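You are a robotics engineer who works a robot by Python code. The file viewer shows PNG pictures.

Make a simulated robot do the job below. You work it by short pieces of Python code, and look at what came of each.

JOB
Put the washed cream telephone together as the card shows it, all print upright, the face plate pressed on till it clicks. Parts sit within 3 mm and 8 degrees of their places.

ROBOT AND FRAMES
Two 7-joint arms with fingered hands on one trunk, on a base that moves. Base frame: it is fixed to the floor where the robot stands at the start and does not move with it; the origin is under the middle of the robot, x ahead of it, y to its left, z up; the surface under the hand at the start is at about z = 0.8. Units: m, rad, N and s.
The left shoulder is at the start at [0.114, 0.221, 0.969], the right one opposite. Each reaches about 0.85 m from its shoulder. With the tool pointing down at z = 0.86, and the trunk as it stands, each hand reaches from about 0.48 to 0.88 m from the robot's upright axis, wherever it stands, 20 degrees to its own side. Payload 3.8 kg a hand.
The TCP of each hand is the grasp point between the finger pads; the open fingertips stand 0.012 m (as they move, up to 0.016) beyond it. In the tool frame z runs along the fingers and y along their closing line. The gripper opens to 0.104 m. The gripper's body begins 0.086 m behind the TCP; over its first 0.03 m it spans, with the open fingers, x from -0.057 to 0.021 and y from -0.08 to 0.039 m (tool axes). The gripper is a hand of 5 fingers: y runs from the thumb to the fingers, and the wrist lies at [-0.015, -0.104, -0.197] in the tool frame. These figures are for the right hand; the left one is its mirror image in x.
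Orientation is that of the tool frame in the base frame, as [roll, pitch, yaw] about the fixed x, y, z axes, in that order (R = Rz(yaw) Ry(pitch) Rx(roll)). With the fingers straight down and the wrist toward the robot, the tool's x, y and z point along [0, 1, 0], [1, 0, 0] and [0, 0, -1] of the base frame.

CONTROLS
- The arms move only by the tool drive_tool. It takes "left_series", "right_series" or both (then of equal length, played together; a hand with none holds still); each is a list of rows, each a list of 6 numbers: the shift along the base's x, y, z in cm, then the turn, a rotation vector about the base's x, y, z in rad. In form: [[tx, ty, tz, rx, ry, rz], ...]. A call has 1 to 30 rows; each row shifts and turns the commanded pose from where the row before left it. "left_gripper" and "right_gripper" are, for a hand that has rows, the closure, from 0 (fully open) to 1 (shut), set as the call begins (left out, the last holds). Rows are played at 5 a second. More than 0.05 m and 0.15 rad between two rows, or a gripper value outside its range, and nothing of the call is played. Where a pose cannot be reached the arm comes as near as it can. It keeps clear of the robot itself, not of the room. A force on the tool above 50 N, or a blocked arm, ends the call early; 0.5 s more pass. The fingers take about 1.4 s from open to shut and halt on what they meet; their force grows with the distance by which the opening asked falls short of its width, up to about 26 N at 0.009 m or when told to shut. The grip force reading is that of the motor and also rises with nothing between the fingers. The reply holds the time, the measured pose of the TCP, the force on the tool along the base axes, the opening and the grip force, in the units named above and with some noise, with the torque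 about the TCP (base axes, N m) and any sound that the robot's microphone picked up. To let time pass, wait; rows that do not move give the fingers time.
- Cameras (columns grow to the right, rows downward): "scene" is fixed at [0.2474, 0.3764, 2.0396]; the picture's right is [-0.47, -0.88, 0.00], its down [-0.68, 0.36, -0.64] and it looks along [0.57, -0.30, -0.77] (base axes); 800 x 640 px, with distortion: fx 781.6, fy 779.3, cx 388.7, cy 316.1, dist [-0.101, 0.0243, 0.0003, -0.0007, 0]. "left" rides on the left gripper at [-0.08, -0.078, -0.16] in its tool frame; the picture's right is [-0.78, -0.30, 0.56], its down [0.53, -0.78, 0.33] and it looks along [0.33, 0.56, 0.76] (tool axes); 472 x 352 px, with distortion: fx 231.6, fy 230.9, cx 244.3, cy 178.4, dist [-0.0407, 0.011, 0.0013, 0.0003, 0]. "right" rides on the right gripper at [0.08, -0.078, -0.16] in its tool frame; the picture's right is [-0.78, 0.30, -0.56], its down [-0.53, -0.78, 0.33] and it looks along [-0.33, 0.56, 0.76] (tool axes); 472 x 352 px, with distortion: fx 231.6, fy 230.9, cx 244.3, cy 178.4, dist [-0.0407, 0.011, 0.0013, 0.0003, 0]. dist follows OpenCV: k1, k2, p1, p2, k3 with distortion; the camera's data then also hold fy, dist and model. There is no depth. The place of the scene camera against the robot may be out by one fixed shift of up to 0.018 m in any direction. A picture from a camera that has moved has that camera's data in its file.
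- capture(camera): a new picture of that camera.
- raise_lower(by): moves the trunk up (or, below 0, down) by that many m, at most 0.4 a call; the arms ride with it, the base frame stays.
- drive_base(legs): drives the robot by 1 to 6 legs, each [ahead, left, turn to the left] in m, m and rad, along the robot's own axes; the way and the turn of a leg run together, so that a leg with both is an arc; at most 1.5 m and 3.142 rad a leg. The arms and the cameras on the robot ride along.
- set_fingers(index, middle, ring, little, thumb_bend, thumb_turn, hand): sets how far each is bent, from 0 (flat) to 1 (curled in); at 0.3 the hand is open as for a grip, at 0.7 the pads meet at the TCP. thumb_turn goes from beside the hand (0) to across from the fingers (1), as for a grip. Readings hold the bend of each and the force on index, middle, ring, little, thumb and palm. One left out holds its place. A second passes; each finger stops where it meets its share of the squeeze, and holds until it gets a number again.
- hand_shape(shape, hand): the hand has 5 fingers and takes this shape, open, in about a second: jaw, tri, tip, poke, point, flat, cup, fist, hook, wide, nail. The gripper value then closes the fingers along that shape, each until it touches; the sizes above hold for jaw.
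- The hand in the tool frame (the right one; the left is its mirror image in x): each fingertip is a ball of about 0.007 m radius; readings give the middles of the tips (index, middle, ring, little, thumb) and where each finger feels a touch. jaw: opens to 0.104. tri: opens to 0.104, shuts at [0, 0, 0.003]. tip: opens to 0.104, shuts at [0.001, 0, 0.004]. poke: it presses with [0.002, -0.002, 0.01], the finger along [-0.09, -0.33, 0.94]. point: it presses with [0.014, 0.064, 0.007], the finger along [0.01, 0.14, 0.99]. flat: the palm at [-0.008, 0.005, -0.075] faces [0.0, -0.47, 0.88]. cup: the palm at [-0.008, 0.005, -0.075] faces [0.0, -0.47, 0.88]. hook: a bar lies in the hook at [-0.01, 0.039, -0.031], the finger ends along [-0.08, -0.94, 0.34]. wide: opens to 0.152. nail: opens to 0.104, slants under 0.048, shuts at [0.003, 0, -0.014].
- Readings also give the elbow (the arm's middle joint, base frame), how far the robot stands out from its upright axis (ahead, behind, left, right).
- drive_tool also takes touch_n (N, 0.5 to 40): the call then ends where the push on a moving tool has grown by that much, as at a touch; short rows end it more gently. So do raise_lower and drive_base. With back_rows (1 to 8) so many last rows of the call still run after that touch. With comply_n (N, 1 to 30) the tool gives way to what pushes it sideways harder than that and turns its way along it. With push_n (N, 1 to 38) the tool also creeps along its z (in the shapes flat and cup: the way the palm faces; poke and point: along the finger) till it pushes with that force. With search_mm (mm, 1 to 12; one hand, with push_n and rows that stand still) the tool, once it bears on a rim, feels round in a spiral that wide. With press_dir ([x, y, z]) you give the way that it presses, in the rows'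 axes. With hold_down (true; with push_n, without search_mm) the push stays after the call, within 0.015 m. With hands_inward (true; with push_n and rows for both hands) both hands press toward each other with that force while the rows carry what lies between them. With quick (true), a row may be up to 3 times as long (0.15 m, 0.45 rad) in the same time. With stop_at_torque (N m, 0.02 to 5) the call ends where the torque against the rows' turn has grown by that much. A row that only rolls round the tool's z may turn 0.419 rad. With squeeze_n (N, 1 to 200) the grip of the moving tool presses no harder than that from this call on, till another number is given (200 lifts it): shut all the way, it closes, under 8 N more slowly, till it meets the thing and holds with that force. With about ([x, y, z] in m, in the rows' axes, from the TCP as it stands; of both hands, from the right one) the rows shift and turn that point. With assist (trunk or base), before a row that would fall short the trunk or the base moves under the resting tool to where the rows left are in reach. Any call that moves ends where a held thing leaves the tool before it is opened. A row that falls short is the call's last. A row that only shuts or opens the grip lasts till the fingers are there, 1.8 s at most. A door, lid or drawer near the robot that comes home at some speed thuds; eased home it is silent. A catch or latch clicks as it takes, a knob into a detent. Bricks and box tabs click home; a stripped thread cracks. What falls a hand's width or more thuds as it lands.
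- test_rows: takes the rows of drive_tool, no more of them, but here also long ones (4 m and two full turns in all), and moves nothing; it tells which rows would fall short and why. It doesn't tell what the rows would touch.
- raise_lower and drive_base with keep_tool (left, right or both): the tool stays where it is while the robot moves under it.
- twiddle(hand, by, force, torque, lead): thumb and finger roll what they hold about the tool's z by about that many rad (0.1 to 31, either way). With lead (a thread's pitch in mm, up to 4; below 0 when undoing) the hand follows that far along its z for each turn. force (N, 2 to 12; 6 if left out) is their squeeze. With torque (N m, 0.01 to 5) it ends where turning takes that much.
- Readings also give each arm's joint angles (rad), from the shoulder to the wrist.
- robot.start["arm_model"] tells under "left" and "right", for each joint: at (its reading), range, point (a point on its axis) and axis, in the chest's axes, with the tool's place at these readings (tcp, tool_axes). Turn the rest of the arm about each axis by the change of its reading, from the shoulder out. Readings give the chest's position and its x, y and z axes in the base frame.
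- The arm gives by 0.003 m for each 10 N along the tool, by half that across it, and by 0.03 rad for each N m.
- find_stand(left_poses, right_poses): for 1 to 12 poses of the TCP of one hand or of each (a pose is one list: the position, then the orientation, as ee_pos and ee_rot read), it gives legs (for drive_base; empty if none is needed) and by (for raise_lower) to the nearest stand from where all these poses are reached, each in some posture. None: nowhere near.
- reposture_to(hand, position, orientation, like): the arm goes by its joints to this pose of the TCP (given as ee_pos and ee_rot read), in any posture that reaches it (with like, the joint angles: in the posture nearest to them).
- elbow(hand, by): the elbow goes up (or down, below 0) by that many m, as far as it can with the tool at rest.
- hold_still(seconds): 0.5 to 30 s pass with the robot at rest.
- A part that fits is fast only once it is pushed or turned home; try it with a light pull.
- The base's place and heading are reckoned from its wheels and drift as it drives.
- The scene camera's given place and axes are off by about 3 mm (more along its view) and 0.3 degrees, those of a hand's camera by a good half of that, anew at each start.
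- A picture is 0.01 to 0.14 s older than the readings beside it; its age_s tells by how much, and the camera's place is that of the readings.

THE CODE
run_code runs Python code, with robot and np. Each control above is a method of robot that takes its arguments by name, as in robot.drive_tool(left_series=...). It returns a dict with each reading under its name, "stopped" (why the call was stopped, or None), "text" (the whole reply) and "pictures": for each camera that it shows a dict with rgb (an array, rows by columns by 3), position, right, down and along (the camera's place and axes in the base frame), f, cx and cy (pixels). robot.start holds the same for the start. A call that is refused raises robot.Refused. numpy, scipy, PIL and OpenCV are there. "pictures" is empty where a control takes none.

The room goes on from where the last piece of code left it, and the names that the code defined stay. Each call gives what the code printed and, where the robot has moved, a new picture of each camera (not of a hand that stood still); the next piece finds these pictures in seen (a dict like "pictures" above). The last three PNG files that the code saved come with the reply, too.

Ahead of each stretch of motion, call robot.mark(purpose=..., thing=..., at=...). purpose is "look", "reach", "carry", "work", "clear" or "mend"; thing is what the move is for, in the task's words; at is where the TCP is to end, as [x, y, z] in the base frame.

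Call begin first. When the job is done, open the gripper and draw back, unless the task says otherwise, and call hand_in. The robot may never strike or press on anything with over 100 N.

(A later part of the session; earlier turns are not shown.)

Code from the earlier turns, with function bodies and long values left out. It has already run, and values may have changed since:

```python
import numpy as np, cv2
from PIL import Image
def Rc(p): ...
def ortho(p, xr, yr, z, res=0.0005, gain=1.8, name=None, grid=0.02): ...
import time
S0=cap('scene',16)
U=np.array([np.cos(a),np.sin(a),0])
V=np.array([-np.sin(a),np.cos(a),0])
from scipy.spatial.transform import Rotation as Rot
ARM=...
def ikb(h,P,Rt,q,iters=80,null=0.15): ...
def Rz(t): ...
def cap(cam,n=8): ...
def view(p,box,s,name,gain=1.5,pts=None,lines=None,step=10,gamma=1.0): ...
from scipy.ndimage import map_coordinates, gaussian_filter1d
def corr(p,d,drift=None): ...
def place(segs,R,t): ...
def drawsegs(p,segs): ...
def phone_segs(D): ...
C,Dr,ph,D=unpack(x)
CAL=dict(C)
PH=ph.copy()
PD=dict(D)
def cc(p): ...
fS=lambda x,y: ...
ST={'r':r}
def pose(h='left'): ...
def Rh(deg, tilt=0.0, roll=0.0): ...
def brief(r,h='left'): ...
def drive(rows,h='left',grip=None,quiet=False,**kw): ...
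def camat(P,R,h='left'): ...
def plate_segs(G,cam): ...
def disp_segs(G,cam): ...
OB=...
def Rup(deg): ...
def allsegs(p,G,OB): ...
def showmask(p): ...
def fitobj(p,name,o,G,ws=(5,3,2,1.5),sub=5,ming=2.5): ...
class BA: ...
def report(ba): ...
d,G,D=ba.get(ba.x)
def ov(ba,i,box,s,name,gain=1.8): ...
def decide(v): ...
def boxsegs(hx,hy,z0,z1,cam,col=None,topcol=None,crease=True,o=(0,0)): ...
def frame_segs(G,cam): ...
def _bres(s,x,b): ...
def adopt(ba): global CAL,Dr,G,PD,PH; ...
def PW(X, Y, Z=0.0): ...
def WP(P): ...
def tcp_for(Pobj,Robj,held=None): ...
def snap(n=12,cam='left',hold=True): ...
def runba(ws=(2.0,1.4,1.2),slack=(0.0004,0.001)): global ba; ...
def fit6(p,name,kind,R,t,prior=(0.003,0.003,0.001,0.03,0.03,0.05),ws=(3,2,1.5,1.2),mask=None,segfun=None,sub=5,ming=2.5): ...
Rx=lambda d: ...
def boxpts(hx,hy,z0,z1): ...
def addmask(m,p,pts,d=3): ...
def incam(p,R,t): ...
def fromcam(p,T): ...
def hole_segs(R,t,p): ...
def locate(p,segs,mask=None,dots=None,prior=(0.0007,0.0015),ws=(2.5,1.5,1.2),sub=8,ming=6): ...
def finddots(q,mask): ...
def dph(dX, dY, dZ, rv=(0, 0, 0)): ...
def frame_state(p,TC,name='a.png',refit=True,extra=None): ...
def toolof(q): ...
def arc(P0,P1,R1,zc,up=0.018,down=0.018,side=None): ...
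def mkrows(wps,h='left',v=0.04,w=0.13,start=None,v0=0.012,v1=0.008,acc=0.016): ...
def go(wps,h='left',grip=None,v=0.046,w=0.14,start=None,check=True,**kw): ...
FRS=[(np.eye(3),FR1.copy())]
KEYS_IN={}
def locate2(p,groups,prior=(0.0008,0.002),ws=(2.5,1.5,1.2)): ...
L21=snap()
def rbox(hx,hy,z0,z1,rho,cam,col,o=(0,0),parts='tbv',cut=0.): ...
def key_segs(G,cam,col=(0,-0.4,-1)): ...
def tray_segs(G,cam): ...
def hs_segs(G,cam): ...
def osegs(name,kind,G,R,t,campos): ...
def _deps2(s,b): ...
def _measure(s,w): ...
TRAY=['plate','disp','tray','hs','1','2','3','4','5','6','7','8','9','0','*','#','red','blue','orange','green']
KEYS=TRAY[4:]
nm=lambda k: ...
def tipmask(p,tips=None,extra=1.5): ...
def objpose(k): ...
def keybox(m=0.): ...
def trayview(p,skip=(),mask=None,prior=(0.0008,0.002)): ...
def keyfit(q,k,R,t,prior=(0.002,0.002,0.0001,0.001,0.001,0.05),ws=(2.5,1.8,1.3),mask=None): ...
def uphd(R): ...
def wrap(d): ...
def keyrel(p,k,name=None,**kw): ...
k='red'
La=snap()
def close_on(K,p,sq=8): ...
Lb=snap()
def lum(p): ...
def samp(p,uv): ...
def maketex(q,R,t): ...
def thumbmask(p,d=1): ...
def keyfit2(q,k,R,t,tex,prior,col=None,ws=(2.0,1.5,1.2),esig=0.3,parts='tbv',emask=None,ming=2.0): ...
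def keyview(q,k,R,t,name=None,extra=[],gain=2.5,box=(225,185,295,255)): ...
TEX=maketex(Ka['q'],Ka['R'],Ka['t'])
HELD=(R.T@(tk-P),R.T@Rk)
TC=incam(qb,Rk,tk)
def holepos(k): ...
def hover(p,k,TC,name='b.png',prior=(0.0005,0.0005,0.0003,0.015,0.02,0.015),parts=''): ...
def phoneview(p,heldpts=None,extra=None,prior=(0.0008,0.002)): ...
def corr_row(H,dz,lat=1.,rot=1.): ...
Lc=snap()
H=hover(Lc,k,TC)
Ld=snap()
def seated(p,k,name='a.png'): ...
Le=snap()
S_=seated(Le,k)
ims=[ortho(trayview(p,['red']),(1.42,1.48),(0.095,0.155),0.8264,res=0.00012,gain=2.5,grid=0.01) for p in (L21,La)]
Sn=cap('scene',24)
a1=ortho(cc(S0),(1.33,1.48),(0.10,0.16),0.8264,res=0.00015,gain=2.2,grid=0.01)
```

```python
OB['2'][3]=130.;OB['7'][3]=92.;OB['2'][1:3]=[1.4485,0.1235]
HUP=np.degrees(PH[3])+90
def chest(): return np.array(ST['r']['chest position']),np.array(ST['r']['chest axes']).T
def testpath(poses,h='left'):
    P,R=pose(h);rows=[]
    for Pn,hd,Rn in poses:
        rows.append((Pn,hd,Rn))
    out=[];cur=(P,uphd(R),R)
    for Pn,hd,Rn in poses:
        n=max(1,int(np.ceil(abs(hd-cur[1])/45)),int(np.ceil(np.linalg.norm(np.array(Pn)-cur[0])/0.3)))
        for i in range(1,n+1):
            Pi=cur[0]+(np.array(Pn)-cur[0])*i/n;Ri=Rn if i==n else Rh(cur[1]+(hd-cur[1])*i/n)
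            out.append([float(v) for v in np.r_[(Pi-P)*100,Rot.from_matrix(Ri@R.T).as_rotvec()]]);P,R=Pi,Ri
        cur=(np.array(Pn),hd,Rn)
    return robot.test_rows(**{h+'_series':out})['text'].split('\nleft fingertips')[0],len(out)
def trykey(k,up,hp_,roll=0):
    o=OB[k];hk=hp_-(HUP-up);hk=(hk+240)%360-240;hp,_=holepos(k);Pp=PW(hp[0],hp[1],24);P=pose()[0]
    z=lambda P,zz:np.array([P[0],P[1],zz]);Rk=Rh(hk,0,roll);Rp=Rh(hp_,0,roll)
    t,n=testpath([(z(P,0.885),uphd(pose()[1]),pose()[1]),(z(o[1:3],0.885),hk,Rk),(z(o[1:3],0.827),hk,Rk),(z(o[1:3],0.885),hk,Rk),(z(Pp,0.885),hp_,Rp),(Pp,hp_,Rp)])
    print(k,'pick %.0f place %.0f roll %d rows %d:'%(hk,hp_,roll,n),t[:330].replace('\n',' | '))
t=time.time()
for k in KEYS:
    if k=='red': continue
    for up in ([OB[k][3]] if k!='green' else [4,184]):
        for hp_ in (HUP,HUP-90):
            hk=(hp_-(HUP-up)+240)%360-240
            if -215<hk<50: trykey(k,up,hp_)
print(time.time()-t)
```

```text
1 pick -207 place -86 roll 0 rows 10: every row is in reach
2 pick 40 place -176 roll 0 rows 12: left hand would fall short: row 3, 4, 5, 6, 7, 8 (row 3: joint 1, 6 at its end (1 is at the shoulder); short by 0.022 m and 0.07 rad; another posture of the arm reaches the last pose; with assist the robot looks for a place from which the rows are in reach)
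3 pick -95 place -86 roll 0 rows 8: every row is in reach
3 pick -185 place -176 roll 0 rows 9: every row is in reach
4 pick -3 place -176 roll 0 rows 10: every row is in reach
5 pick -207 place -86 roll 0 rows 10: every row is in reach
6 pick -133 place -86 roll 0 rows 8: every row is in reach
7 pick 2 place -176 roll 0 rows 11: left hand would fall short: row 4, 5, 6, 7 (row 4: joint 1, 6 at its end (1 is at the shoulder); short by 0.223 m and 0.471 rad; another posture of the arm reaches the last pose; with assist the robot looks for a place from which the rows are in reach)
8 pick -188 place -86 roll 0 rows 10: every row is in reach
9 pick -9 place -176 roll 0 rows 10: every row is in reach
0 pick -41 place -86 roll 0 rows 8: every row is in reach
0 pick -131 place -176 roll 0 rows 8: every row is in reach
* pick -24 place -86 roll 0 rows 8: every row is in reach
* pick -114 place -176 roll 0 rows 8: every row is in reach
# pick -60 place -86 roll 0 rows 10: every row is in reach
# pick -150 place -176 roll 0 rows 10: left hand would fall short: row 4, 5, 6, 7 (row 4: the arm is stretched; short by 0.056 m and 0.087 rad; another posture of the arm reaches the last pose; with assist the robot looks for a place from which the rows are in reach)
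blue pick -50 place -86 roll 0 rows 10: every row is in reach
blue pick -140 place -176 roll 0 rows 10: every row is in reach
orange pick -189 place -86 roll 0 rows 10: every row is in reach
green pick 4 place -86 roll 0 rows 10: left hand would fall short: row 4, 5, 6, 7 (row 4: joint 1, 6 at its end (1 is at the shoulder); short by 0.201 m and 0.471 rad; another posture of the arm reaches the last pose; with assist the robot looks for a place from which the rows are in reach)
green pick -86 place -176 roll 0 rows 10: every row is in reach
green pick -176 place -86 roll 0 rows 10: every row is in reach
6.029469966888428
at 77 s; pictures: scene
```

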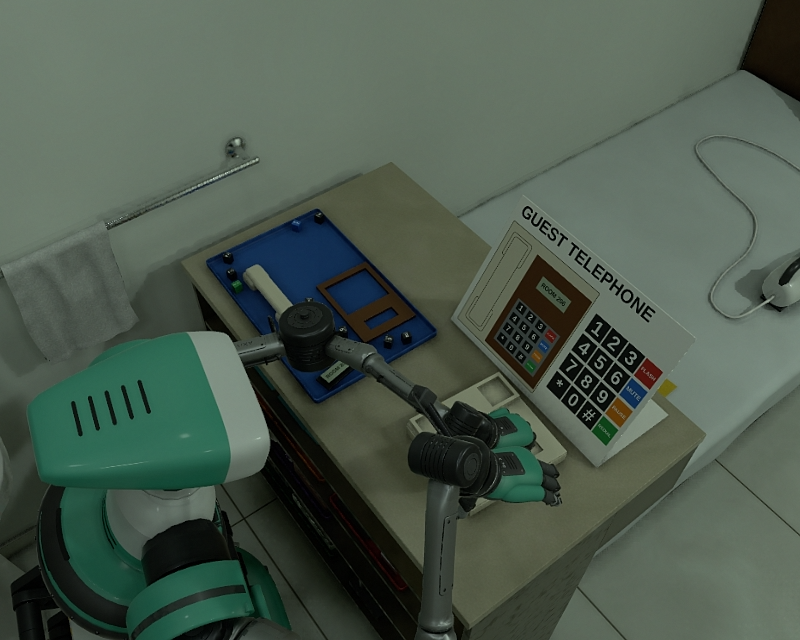

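```python
def trykey(k,up,hp_,roll=0,tilt=0,via=None,quiet=False):
    o=OB[k];hk=hp_-(HUP-up);hk=(hk+240)%360-240;hp,_=holepos(k);Pp=PW(hp[0],hp[1],24);P=pose()[0]
    z=lambda P,zz:np.array([P[0],P[1],zz]);Rk=Rh(hk,tilt,roll);Rp=Rh(hp_,tilt,roll)
    v=[] if via is None else [(np.array([via[0],via[1],0.885]),via[2],Rh(via[2],tilt,roll))]
    t,n=testpath([(z(P,0.885),uphd(pose()[1]),pose()[1])]+v+[(z(o[1:3],0.885),hk,Rk),(z(o[1:3],0.827),hk,Rk),(z(o[1:3],0.885),hk,Rk)]+v+[(z(Pp,0.885),hp_,Rp),(Pp,hp_,Rp)])
    print(k,'pick %.0f place %.0f roll %d tilt %d via %s rows %d:'%(hk,hp_,roll,tilt,via,n),t[:150].replace('\n',' | ').replace('left hand would fall short','').replace('(1 is at the shoulder)',''))
for k,up,hp_ in [('2',130,HUP-90),('7',92,HUP-90),('green',4,HUP)]:
    for roll,tilt in [(0,0),(0,8),(-10,0),(10,0),(-20,0),(20,0)]:
        for via in (None,(1.38,0.0,-60)): trykey(k,up,hp_,roll,tilt,via)
print(robot.test_rows(left_series=[[0,0,3,0,0,0]]).keys())
```

```text
2 pick 40 place -176 roll 0 tilt 0 via None rows 12: : row 3, 4, 5, 6, 7, 8 (row 3: joint 1, 6 at its end ; short by 0.022 m and 0.07 rad; another posture 
2 pick 40 place -176 roll 0 tilt 0 via (1.38, 0.0, -60) rows 16: every row is in reach
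2 pick 40 place -176 roll 0 tilt 8 via None rows 12: : row 3, 4, 5, 6, 7, 8 (row 3: joint 1, 6 at its end ; short by 0.022 m and 0.07 rad; another posture 
2 pick 40 place -176 roll 0 tilt 8 via (1.38, 0.0, -60) rows 16: every row is in reach
2 pick 40 place -176 roll -10 tilt 0 via None rows 12: : row 3, 4, 5, 6, 7, 8 (row 3: joint 1, 6 at its end ; short by 0.022 m and 0.07 rad; another posture 
2 pick 40 place -176 roll -10 tilt 0 via (1.38, 0.0, -60) rows 16: every row is in reach
2 pick 40 place -176 roll 10 tilt 0 via None rows 12: : row 3, 4, 5, 6, 7, 8 (row 3: joint 1, 6 at its end ; short by 0.022 m and 0.07 rad; another posture 
2 pick 40 place -176 roll 10 tilt 0 via (1.38, 0.0, -60) rows 16: every row is in reach
2 pick 40 place -176 roll -20 tilt 0 via None rows 12: : row 3, 4, 5, 6, 7, 8 (row 3: joint 1, 6 at its end ; short by 0.022 m and 0.07 rad; another posture 
2 pick 40 place -176 roll -20 tilt 0 via (1.38, 0.0, -60) rows 16: every row is in reach
2 pick 40 place -176 roll 20 tilt 0 via None rows 12: : row 3, 4, 5, 6, 7, 8 (row 3: joint 1, 6 at its end ; short by 0.022 m and 0.07 rad; another posture 
2 pick 40 place -176 roll 20 tilt 0 via (1.38, 0.0, -60) rows 16: : row 15, 16 (row 15: joint 2 at its end ; short by 0.051 m and 0.192 rad; another posture of the arm 
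7 pick 2 place -176 roll 0 tilt 0 via None rows 11: : row 4, 5, 6, 7 (row 4: joint 1, 6 at its end ; short by 0.223 m and 0.471 rad; another posture of th
7 pick 2 place -176 roll 0 tilt 0 via (1.38, 0.0, -60) rows 14: every row is in reach
7 pick 2 place -176 roll 0 tilt 8 via None rows 11: : row 4, 5, 6, 7 (row 4: joint 1, 6 at its end ; short by 0.224 m and 0.489 rad; another posture of th
7 pick 2 place -176 roll 0 tilt 8 via (1.38, 0.0, -60) rows 14: every row is in reach
7 pick 2 place -176 roll -10 tilt 0 via None rows 11: : row 4, 5, 6, 7 (row 4: joint 1, 6 at its end ; short by 0.223 m and 0.506 rad; another posture of th
7 pick 2 place -176 roll -10 tilt 0 via (1.38, 0.0, -60) rows 14: every row is in reach
7 pick 2 place -176 roll 10 tilt 0 via None rows 11: : row 4, 5, 6, 7 (row 4: joint 1, 6 at its end ; short by 0.224 m and 0.506 rad; another posture of th
7 pick 2 place -176 roll 10 tilt 0 via (1.38, 0.0, -60) rows 14: every row is in reach
7 pick 2 place -176 roll -20 tilt 0 via None rows 11: : row 4, 5, 6, 7 (row 4: joint 1, 6 at its end ; short by 0.222 m and 0.559 rad; another posture of th
7 pick 2 place -176 roll -20 tilt 0 via (1.38, 0.0, -60) rows 14: every row is in reach
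7 pick 2 place -176 roll 20 tilt 0 via None rows 11: : row 4, 5, 6, 7 (row 4: joint 1, 6 at its end ; short by 0.224 m and 0.576 rad; another posture of th
7 pick 2 place -176 roll 20 tilt 0 via (1.38, 0.0, -60) rows 14: every row is in reach
green pick 4 place -86 roll 0 tilt 0 via None rows 10: : row 4, 5, 6, 7 (row 4: joint 1, 6 at its end ; short by 0.201 m and 0.471 rad; another posture of th
green pick 4 place -86 roll 0 tilt 0 via (1.38, 0.0, -60) rows 14: every row is in reach
green pick 4 place -86 roll 0 tilt 8 via None rows 10: : row 4, 5, 6, 7 (row 4: joint 1, 6 at its end ; short by 0.203 m and 0.489 rad; another posture of th
green pick 4 place -86 roll 0 tilt 8 via (1.38, 0.0, -60) rows 14: every row is in reach
green pick 4 place -86 roll -10 tilt 0 via None rows 10: : row 4, 5, 6, 7 (row 4: joint 1, 6 at its end ; short by 0.201 m and 0.489 rad; another posture of th
green pick 4 place -86 roll -10 tilt 0 via (1.38, 0.0, -60) rows 14: every row is in reach
green pick 4 place -86 roll 10 tilt 0 via None rows 10: : row 4, 5, 6, 7 (row 4: joint 1, 6 at its end ; short by 0.202 m and 0.489 rad; another posture of th
green pick 4 place -86 roll 10 tilt 0 via (1.38, 0.0, -60) rows 14: every row is in reach
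green pick 4 place -86 roll -20 tilt 0 via None rows 10: : row 4, 5, 6, 7 (row 4: joint 1, 6 at its end ; short by 0.2 m and 0.559 rad; another posture of the 
green pick 4 place -86 roll -20 tilt 0 via (1.38, 0.0, -60) rows 14: : row 7 (row 7: joint 4 at its end ; short by 0.031 m and 0.0 rad; another posture of the arm reaches 
green pick 4 place -86 roll 20 tilt 0 via None rows 10: : row 4, 5, 6, 7 (row 4: joint 1, 6 at its end ; short by 0.202 m and 0.559 rad; another posture of th
green pick 4 place -86 roll 20 tilt 0 via (1.38, 0.0, -60) rows 14: every row is in reach
dict_keys(['stopped', 'text', 'every row is in reach', 'left fingertips at the last pose, as now bent (base frame)', 'pictures'])
at 77 s; pictures: scene
```

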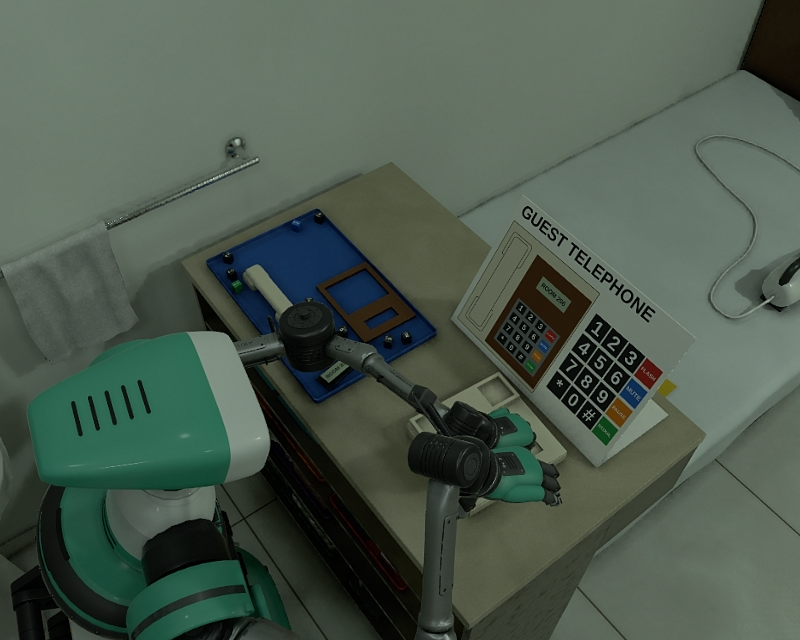

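```python
rng=np.random.default_rng(0)
def swivel(P,R,N=300):
    cp_,cR_=chest();A=ARM['left'];q=np.array(ST['r']['left_joint angles'])+rng.normal(size=(N,7))*[1.0,0.8,1.0,.3,1.0,.2,1.0];q=np.clip(q,*A['rng'].T)
    qs,err,mg,pts=ikb('left',np.tile(cR_.T@(np.array(P)-cp_),(N,1)),np.tile(cR_.T@R,(N,1,1)),q,60,null=0)
    ok=(err<0.002)&(qs[:,5]<0.3);E=pts[ok,3]@cR_.T+cp_;qs=qs[ok];mg=mg[ok]
    i=np.argsort(E[:,2]);
    for j in i[np.linspace(0,len(i)-1,7).astype(int)]: print('   elbow',E[j].round(3),'u %.2f v %.2f'%(E[j]@U,E[j]@V),'q',qs[j].round(2),'m %.2f'%mg[j])
for k,hk in [('2',40),('7',2),('green',4),('4',-3),('1',-207)]:
    print(k);swivel([*OB[k][1:3],0.827],Rh(hk))
```

```text
2
   elbow [1.152 0.166 0.787] u 1.16 v -0.01 q [ 1.17  0.22  0.8   1.85 -1.3  -2.01  0.67] m 0.00
   elbow [1.152 0.166 0.788] u 1.16 v -0.01 q [ 1.17  0.22  0.8   1.85 -1.3  -2.01  0.67] m 0.00
   elbow [1.115 0.139 0.814] u 1.12 v -0.03 q [ 1.32  0.09  0.91  1.85 -1.47 -1.83  0.63] m 0.17
   elbow [1.374 0.397 1.027] u 1.42 v 0.19 q [ 1.22  1.86 -0.84  1.85  1.3  -2.01  2.3 ] m 0.00
   elbow [1.369 0.396 1.049] u 1.41 v 0.19 q [ 1.04  1.92 -0.72  1.85  1.37 -1.94  2.32] m 0.07
   elbow [1.345 0.386 1.109] u 1.39 v 0.18 q [ 0.71  2.12 -0.58  1.85  1.57 -1.72  2.35] m 0.29
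   elbow [1.127 0.215 1.206] u 1.15 v 0.05 q [ 2.97  0.11  2.25  1.85  2.76 -0.85  1.77] m 0.00
7
   elbow [1.128 0.201 0.746] u 1.15 v 0.03 q [ 0.98  0.12  0.79  2.25 -0.93 -2.01  0.13] m 0.00
   elbow [1.37  0.452 0.933] u 1.42 v 0.24 q [ 2.31  2.01 -1.67  2.25  0.93 -2.01  1.69] m 0.00
   elbow [1.37  0.453 0.935] u 1.42 v 0.25 q [ 2.3   2.01 -1.66  2.25  0.93 -2.01  1.7 ] m 0.00
   elbow [1.371 0.457 0.951] u 1.42 v 0.25 q [ 2.15  2.   -1.55  2.25  0.98 -1.96  1.73] m 0.04
   elbow [1.368 0.465 0.998] u 1.42 v 0.26 q [ 1.77  2.03 -1.26  2.25  1.1  -1.83  1.81] m 0.18
   elbow [1.36  0.467 1.04 ] u 1.41 v 0.26 q [ 1.47  2.1  -1.05  2.25  1.2  -1.7   1.87] m 0.27
   elbow [1.279 0.43  1.188] u 1.33 v 0.24 q [ 0.75  2.51 -0.72  2.25  1.54 -1.15  1.98] m 0.05
green
   elbow [1.087 0.198 0.745] u 1.10 v 0.04 q [ 0.99 -0.01  0.71  2.34 -1.09 -2.01  0.13] m 0.00
   elbow [1.087 0.198 0.745] u 1.10 v 0.04 q [ 0.99 -0.01  0.71  2.34 -1.09 -2.01  0.13] m 0.00
   elbow [1.374 0.446 0.972] u 1.42 v 0.24 q [ 1.98  1.96 -1.41  2.34  1.09 -2.01  1.93] m 0.00
   elbow [1.373 0.447 0.982] u 1.42 v 0.24 q [ 1.9   1.96 -1.34  2.34  1.11 -1.98  1.95] m 0.02
   elbow [1.369 0.452 1.013] u 1.42 v 0.24 q [ 1.63  2.   -1.13  2.34  1.19 -1.89  1.99] m 0.12
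   elbow [1.359 0.454 1.054] u 1.41 v 0.25 q [ 1.35  2.08 -0.92  2.34  1.28 -1.76  2.04] m 0.17
   elbow [1.263 0.421 1.202] u 1.31 v 0.23 q [ 0.69  2.57 -0.62  2.34  1.61 -1.18  2.11] m 0.00
4
   elbow [1.313 0.218 1.053] u 1.33 v 0.02 q [ 2.54  1.04 -2.05  2.14  1.49 -2.01  2.55] m 0.00
   elbow [1.313 0.219 1.054] u 1.33 v 0.02 q [ 2.54  1.04 -2.05  2.14  1.49 -2.01  2.55] m 0.00
   elbow [1.313 0.219 1.054] u 1.33 v 0.02 q [ 2.54  1.04 -2.05  2.14  1.5  -2.01  2.55] m 0.00
   elbow [1.313 0.219 1.054] u 1.33 v 0.02 q [ 2.54  1.04 -2.05  2.14  1.5  -2.01  2.55] m 0.00
   elbow [1.313 0.219 1.055] u 1.33 v 0.02 q [ 2.55  1.04 -2.06  2.14  1.5  -2.01  2.55] m 0.00
   elbow [1.299 0.227 1.097] u 1.32 v 0.03 q [ 2.79  0.95 -2.33  2.14  1.6  -1.86  2.56] m 0.15
   elbow [1.226 0.253 1.192] u 1.25 v 0.07 q [-0.01  2.57  0.38  2.14  1.86 -1.47  2.5 ] m 0.00
1
   elbow [1.354 0.273 0.927] u 1.38 v 0.07 q [ 1.25  1.28 -0.55  1.49  2.04 -2.01 -1.62] m 0.00
   elbow [1.354 0.273 0.928] u 1.38 v 0.07 q [ 1.25  1.29 -0.56  1.49  2.04 -2.01 -1.62] m 0.00
   elbow [1.358 0.278 0.948] u 1.38 v 0.07 q [ 1.46  1.35 -0.83  1.49  2.11 -1.95 -1.66] m 0.06
   elbow [1.361 0.282 0.971] u 1.39 v 0.08 q [ 1.87  1.39 -1.32  1.49  2.19 -1.88 -1.71] m 0.13
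   elbow [1.361 0.285 0.988] u 1.39 v 0.08 q [ 2.23  1.39 -1.75  1.49  2.25 -1.83 -1.74] m 0.17
   elbow [1.36  0.287 1.012] u 1.39 v 0.08 q [ 2.66  1.35 -2.26  1.49  2.34 -1.77 -1.8 ] m 0.24
   elbow [1.341 0.284 1.075] u 1.37 v 0.08 q [-0.06  2.    0.23  1.49  2.59 -1.63 -1.98] m 0.28
at 77 s; pictures: none, as the robot has not moved
```

```python
def hdof(R): return (uphd(R)+260)%360-260      # continuous range -260..100
def bow(P0,R0_,P1,R1,zc=0.888,up=0.02,down=0.028,via=None,f0=0.0,f1=1.0):
    """straight up, rounded bow at height zc while turning, straight down. via=(x,y,heading)"""
    P0=np.array(P0,float);P1=np.array(P1,float);h0,h1=hdof(R0_),hdof(R1)
    if via is None: ctrl=np.array([P0[:2],P1[:2]]);hs=[h0,h1]
    else: ctrl=np.array([P0[:2],via[:2],P1[:2]]);hs=[h0,via[2],h1]
    cl=np.r_[0,np.cumsum(np.linalg.norm(np.diff(ctrl,axis=0),axis=1))];L=cl[-1];s=np.linspace(0,L,121)
    xy=np.c_[np.interp(s,cl,ctrl[:,0]),np.interp(s,cl,ctrl[:,1])]
    hh=np.interp(s,cl,hs) if via is not None else np.interp(s,[f0*L,f1*L],hs)
    if via is not None:
        for a_ in (xy[:,0],xy[:,1],hh):
            ext=np.r_[2*a_[0]-a_[30:0:-1],a_,2*a_[-1]-a_[-2:-32:-1]];a_[:]=gaussian_filter1d(ext,4)[30:-30]
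    za,zb=P0[2]+up,P1[2]+down;k_=min(0.05,L/2.5)
    bump=lambda x:np.sqrt(1-(1-np.clip(x/k_,0,1))**2)
    z=np.minimum(za+(max(zc,za)-za)*bump(s),zb+(max(zc,zb)-zb)*bump(L-s))
    B0=Rz(np.radians(-h0))@R0_;B1=Rz(np.radians(-h1))@R1;rv=Rot.from_matrix(B1@B0.T).as_rotvec()
    W=[(np.r_[xy[i],z[i]],Rz(np.radians(hh[i]))@Rot.from_rotvec(rv*s[i]/L).as_matrix()@B0) for i in range(len(s))]
    return W+[(P1,R1)]
def merged(rows,n):
    out=[]
    for i in range(0,len(rows),n):
        ch=np.array(rows[i:i+n]);R=np.eye(3)
        for c in ch: R=Rot.from_rotvec(c[3:]).as_matrix()@R
        out.append([float(v) for v in np.r_[ch[:,:3].sum(0),Rot.from_matrix(R).as_rotvec()]])
    return out
def reachable(rows,h='left'):
    t=robot.test_rows(**{h+'_series':rows if len(rows)<=30 else merged(rows,2)})['text'];return 'every row is in reach' in t,t
def go(wps,h='left',grip=None,v=0.047,w=0.143,start=None,check=True,**kw):
    rows=mkrows(wps,h,v,w,start=start)
    if check:
        ok,t=reachable(rows,h)
        if not ok: raise RuntimeError(t)
    n=len(rows);cut=n if n<=30 else n//2
    r=drive(rows[:cut],h,grip,**kw)
    if cut<n and not r['stopped']: r=drive(rows[cut:],h,None,**{a_:b_ for a_,b_ in kw.items() if a_=='quiet'})
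    return r
def brief(r,h='left'):
    P,R=np.array(r[h+'_ee_pos']),Rot.from_euler('xyz',r[h+'_ee_rot']).as_matrix()
    ex={k:r[k] for k in r if k not in robot.start and not any(w_ in k for w_ in('pictures','joints allow','right_mean','stopped in row'))}
    print('t %.1f'%r['time'],'STOP '+str(r['stopped'])[:90] if r['stopped'] else '','P',P,'hd %.1f'%hdof(R),'w',r[h+'_gripper_width'],'ff',r[h+'_finger forces'],'elb',np.round(r[h+'_elbow'],2),'q',np.round(r[h+'_joint angles'],2),ex if ex else '')
ZG=0.8277;TILT=3.0;YC=0.0004
def grasp_pose(k,mode,dz=0.):
    o=OB[k];hk=(o[3]-(90 if mode=='B' else 0)+240)%360-240;R=Rh(hk,TILT)
    return np.array([o[1],o[2],ZG+dz])-R[:,1]*YC*np.array([1,1,0])-R[:,2]*0.003*np.array([1,1,0]),R
OPEN={'A':0.77,'B':0.745}
def approach(k,mode,start,via=None,dz=0.,**kw):
    Pg,Rg=grasp_pose(k,mode,dz);robot.mark(purpose='reach',thing=nm(k),at=[float(v) for v in grasp_pose(k,mode)[0]])
    return go(bow(*start,Pg,Rg,up=0.02,down=0.03-dz*0.9,via=via,**kw),grip=OPEN[mode],start=start)
k,mode='2','B'
r=approach(k,mode,toolof(S_['q']),via=(1.38,0.0,-55),dz=0.022)
La=snap();brief(ST['r'])
q=trayview(La,skip=[k]);print(q['inf'],toolof(q)[0])
view(La,(0,0,472,352),3,'a.png',2.0,step=20,lines=drawsegs(q,allsegs(q,G,{n:OB[n] for n in TRAY})))
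ortho(q,(1.33,1.48),(0.09,0.17),0.8264,res=0.00015,gain=2.2,grid=0.01,name='b.png')
```

```text
t 83.7  P [1.4468 0.1239 0.8489] hd 39.6 w 0.0284 ff [0.1, 0.1, 0.0, 0.0, 0.0, 0.0] elb [1.36 0.39 1.08] q [ 0.83  2.01 -0.55  1.85  1.44 -1.92  2.33] 
t 84.2  P [1.4468 0.1237 0.849 ] hd 39.6 w 0.0284 ff [0.0, 0.0, 0.0, 0.0, 0.0, 0.1] elb [1.36 0.39 1.08] q [ 0.83  2.01 -0.55  1.85  1.44 -1.92  2.33] {'left_mean force': [0.13, 0.47, 0.14]}
{'n': [0, 0, 18], 'med': [None, None, 0.07], 'x': array([-0.1, -0.7,  0.1, -0.5,  0.2,  0.9])} [1.4477 0.1245 0.85  ]
at 84 s; pictures: scene, left, a.png, b.png
```

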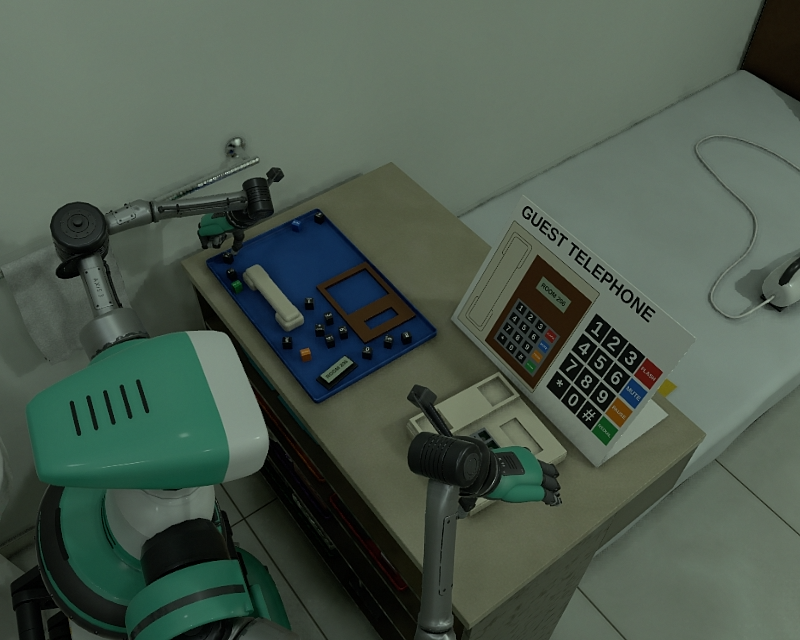

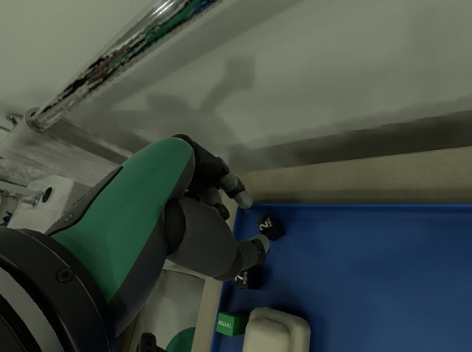

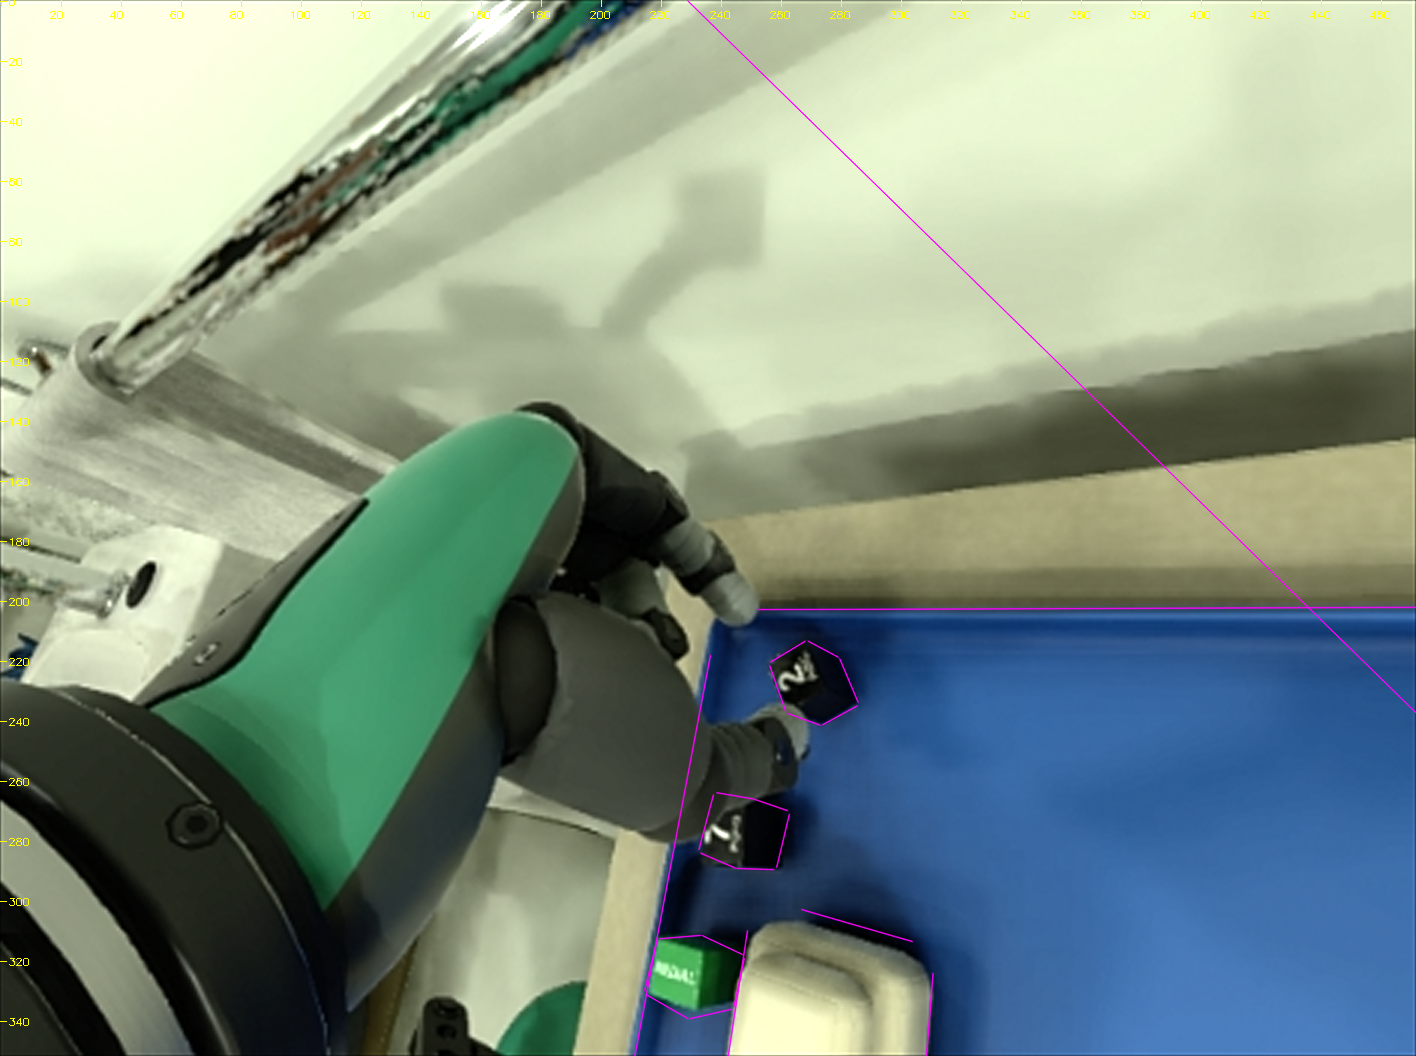

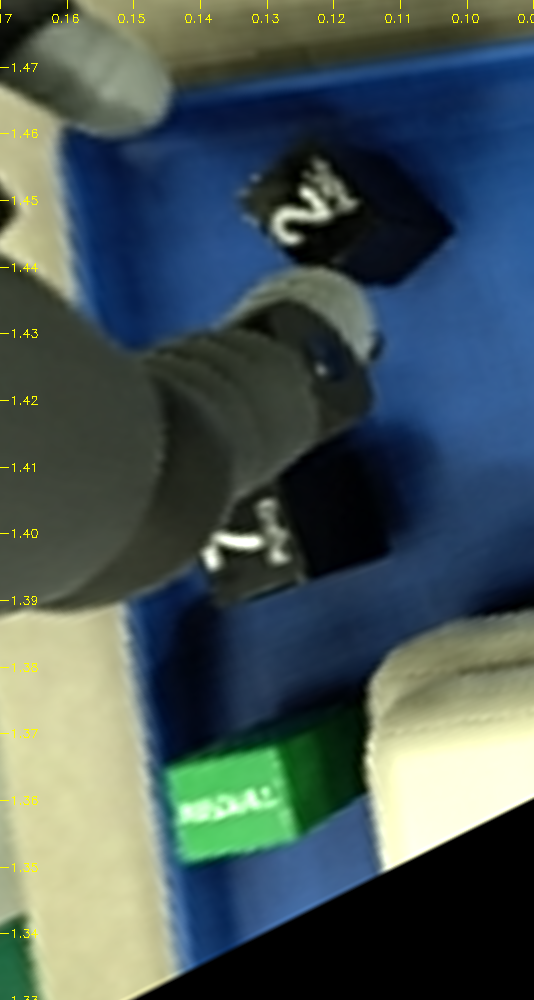

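```python
def cc(p):
    if p['cam']=='left' and 'tool' in p and p.get('set',2)==2:
        t=camat(p['tool'][0]+[0.0003,0,0.0004],p['tool'][1]);q=dict(p)
        q['position']=0.5*(p['position']+t['position']);q['right'],q['down'],q['along']=Rot.from_matrix([Rc(p),Rc(t)]).mean().as_matrix()
        return corr(q,CAL['left'])
    return corr(p,CAL[p['cam']],Dr.get(p.get('set',2)))
G['cy']=0.0665;G['cb']=0.0228;OB['hs'][1:3]=[1.2945,0.0811]
q=trayview(La,skip=[k],prior=(0.0005,0.0013));print(q['inf'],toolof(q)[0])
OB['7'][1:]=[1.3995,0.1328,103.];OB['green'][1:]=[1.3595,0.1355,12.]
mh=addmask(La['mask'],q,boxpts(G['ca'],G['cb'],0,0.035)@Rup(OB['hs'][3]).T+objpose('hs')[1]+Rup(OB['hs'][3])@[0,G['cy'],0],2)
for n in ('2','7','green'):
    R,t,inf=keyfit(q,n,*objpose(n),prior=(0.002,0.002,0.0001,0.001,0.001,0.15),mask=mh);OB[n][1:]=[t[0],t[1],uphd(R)];print(n,np.round(OB[n][1:],4),inf['n'],inf['med'])
view(La,(200,190,320,352),7,'b.png',3.0,lines=drawsegs(q,allsegs(q,G,{n:OB[n] for n in ('2','7','green','hs')})),gamma=0.8)
UNSURE={'blue'}
def descend(k,mode,q):
    Pg,Rg=grasp_pose(k,mode);return go([(Pg+[0,0,0.008],Rg),(Pg,Rg)],start=toolof(q),v=0.012,check=False)
r=descend(k,mode,q)
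def keyrel(p,k,name=None,**kw):
    q=trayview(p,skip=[k],prior=(0.0005,0.0013));R,t,inf=keyfit(q,k,*objpose(k),**kw);P,Rt=toolof(q)
    c=Rt.T@(t+R@[0,0,G['kh']-0.002]-P);dy=(uphd(R)-uphd(Rt)+45)%90-45
    print(k,'cam',q['inf'],'tool',P,'key',t[:2],'%.1f'%uphd(R),'n',inf['n'],inf['med'],'| grip point in tool',(c*1000).round(2),'dyaw %.1f'%dy)
    return dict(q=q,R=R,t=t,P=P,Rt=Rt,c=c,dy=dy,im=keyview(q,k,R,t,name,gain=3.0),inf=inf)
La=snap();Ka=keyrel(La,k,'a.png')
```

```text
{'n': [0, 0, 16], 'med': [None, None, 0.06], 'x': array([-0. , -0.7,  0.1, -0.7,  0.1,  0.6])} [1.4479 0.1241 0.8498]
2 [  1.4487   0.1232 131.8369] 20 0.1
7 [  1.399    0.1324 108.5812] 12 0.07
green [ 1.3588  0.1346 12.3167] 13 0.19
t 85.4  P [1.4475 0.122  0.8281] hd 41.5 w 0.0284 ff [0.0, 0.0, 0.0, 0.1, 0.0, 0.0] elb [1.36 0.38 1.09] q [ 0.72  2.04 -0.53  1.83  1.49 -1.84  2.38] 
2 cam {'n': [0, 9, 17], 'med': [None, 0.49, 0.25], 'x': array([ 0.7, -0.7, -0.5,  0.2, -0.6,  2.1])} tool [1.4489 0.1213 0.8285] key [1.4488 0.1222] 134.1 n 23 0.15 | grip point in tool [0.67 0.28 4.18] dyaw 2.5
at 86 s; pictures: scene, left, b.png, a.png
```

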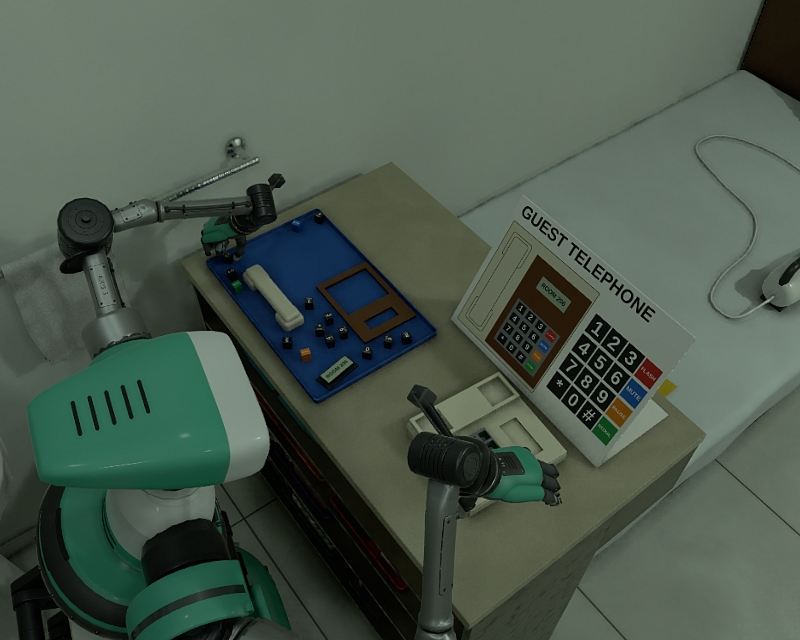

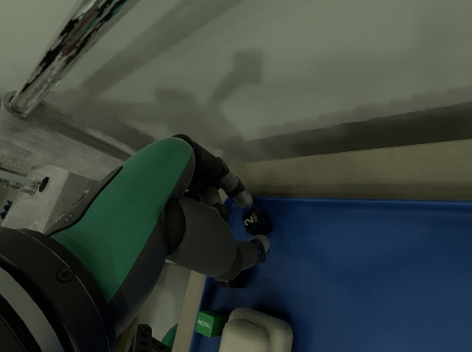

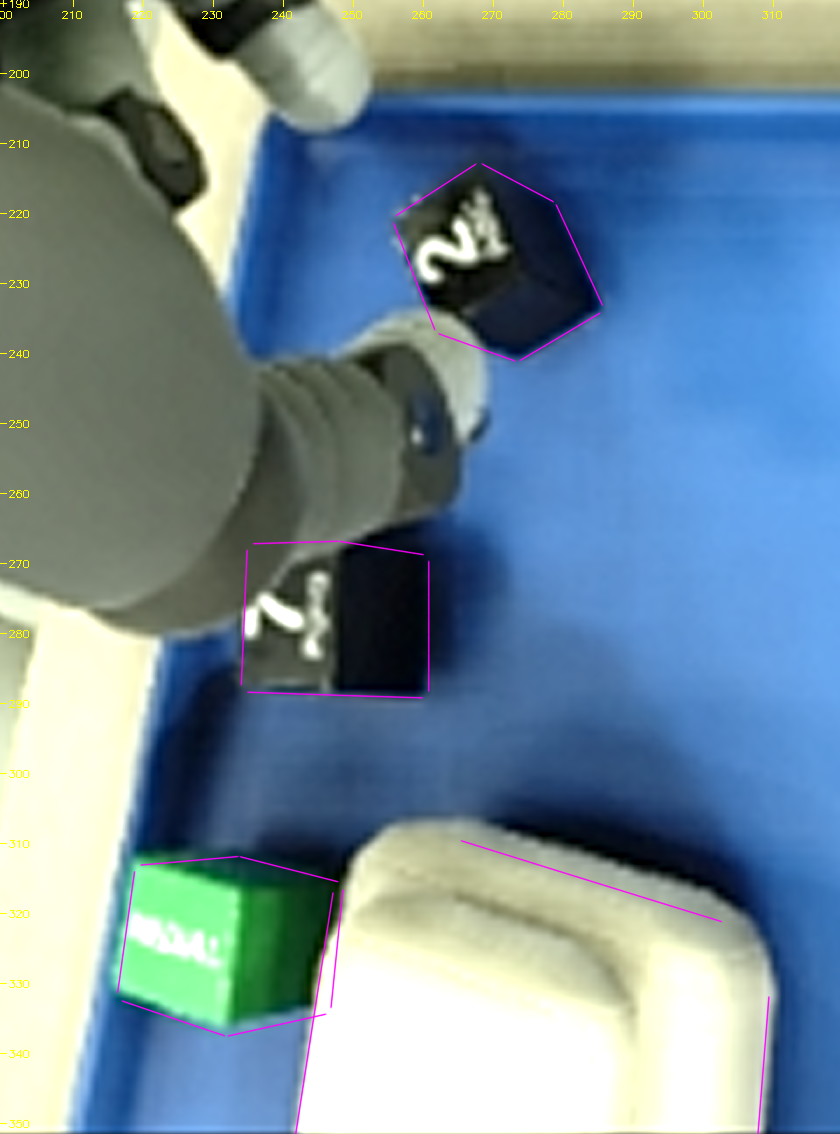

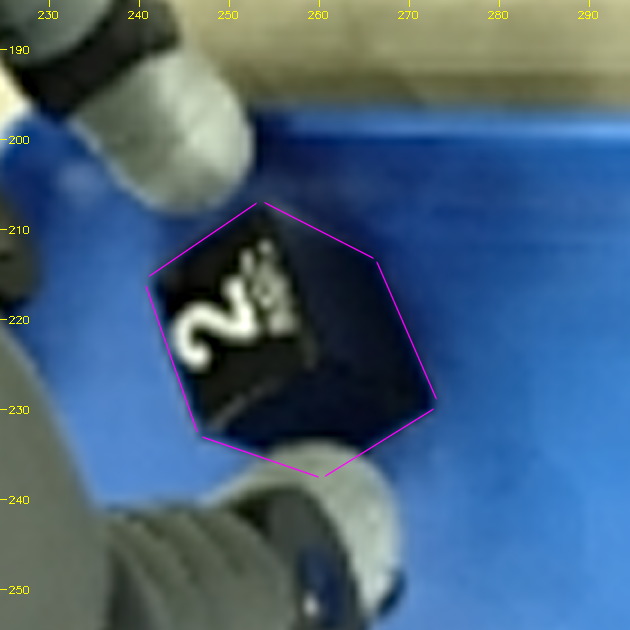

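```python
CT=np.array([0,0.0004,0.0033])
def close_on(K,sq=8):
    d=K['Rt']@(K['c']-CT)
    return drive([[*(d*100).tolist(),0,0,float(np.radians(K['dy']*0.8))],[0]*6,[0]*6],grip=1.0,squeeze_n=sq,quiet=True)
def inhand(k,Ka,name='a.png'):
    global TC,HELD,Lb
    Lb=snap();r=ST['r'];brief(r)
    qb=trayview(Lb,skip=[k],prior=(0.0005,0.0013))
    Rk,tk,inf=keyfit2(qb,k,Ka['R'],Ka['t'],TEX,(0.002,0.002,0.0003,0.035,0.035,0.04));P,R=toolof(qb)
    HELD=(R.T@(tk-P),R.T@Rk);TC=incam(qb,Rk,tk);print('held',inf,'bottom in tool',(HELD[0]*1000).round(2),'top',((HELD[0]+HELD[1][:,2]*G['kh'])*1000).round(2))
    tz=r.get('left_touch');ok=tz is not None and tz[0] is not None and tz[4] is not None and inf['ncc']>0.8 and r['left_finger forces'][0]>3
    return dict(q=qb,P=P,R=R,ok=ok,im=keyview(qb,k,Rk,tk,name,gain=3.0))
def carry(k,B,via=None,**kw):
    hp,Rf=holepos(k);Pt,Rt=tcp_for(PW(hp[0],hp[1],16.0),Rz(PH[3])@Rf)
    robot.mark(purpose='carry',thing=nm(k),at=[float(v) for v in Pt-[0,0,0.014]])
    wps=bow(B['P'],B['R'],Pt,Rt,up=0.036,down=0.013,via=via,**kw)
    r=go(wps,start=(B['P'],B['R']))
    if k in TRAY: TRAY.remove(k)
    return r
TEX=maketex(Ka['q'],Ka['R'],Ka['t'])
r=close_on(Ka);B=inhand(k,Ka)
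if B['ok']:
    r=carry(k,B,via=(1.38,0.0,-55))
    Lc=snap();brief(ST['r']);H=hover(Lc,k,TC)
```

```text
t 87.5  P [1.446  0.1224 0.8263] hd 43.7 w 0.0156 ff [6.7, 0.0, 0.0, 0.0, 6.7, 0.0] elb [1.35 0.38 1.09] q [ 0.67  2.04 -0.51  1.82  1.52 -1.84  2.41] {'left_mean force': [-0.11, 0.0, -0.12], 'left_touch': [[-0.0008, 0.0096, 0.0031], None, None, None, [0.0005, -0.0075, 0.0034]]}
held {'n': 16, 'med': 0.09, 'ncc': np.float64(0.982), 'd': array([-0.94,  0.09, -0.05]), 'rot': array([-0.6, -0.1, -2. ])} bottom in tool [-0.81 -1.04 22.55] top [-0.53  0.06  0.7 ]
t 91.2  P [ 1.3224 -0.011   0.8886] hd -66.5 w 0.0157 ff [7.0, 0.0, 0.0, 0.0, 7.0, 0.0] elb [1.35 0.42 1.09] q [ 1.    2.1  -0.55  2.08  1.49 -0.98  0.86] {'left_touch': [[-0.0006, 0.0101, 0.0029], None, None, None, [-0.0013, -0.0078, 0.0028]]}
t 95.3  P [ 0.7791 -0.1237  0.8646] hd -173.8 w 0.0157 ff [7.0, 0.0, 0.1, 0.0, 7.0, 0.0] elb [1.1  0.1  0.92] q [ 1.71  0.2  -0.88  1.16  1.43 -1.45 -0.56] {'left_touch': [[-0.0011, 0.0095, 0.0029], None, None, None, [-0.0016, -0.0076, 0.0028]]}
t 95.8  P [ 0.7793 -0.1232  0.8666] hd -174.4 w 0.0157 ff [7.0, 0.0, 0.0, 0.0, 7.0, 0.0] elb [1.1  0.1  0.92] q [ 1.72  0.2  -0.87  1.16  1.44 -1.45 -0.57] {'left_mean force': [0.17, 0.28, 0.27], 'left_touch': [[-0.0015, 0.0099, 0.0026], None, None, None, [-0.0013, -0.0081, 0.0032]]}
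cam {'n': [38, 38, 136], 'med': [0.17, 0.52, 0.07], 'x': array([0.6, 0.6, 0.1, 2.5, 0.3, 2.4])} 
 key in hand {'n': 0, 'med': None, 'ncc': np.float64(0.976), 'd': array([ 0.05, -0.21, -0.04]), 'rot': array([ 0. , -0.1,  0.1])} 
 bottom off hole [-0.08 -4.22 16.72] tilt [ 0.1  0.2 -0. ] (as held [-0.15 -4.03 16.75] )
at 96 s; pictures: scene, left, a.png, b.png
```

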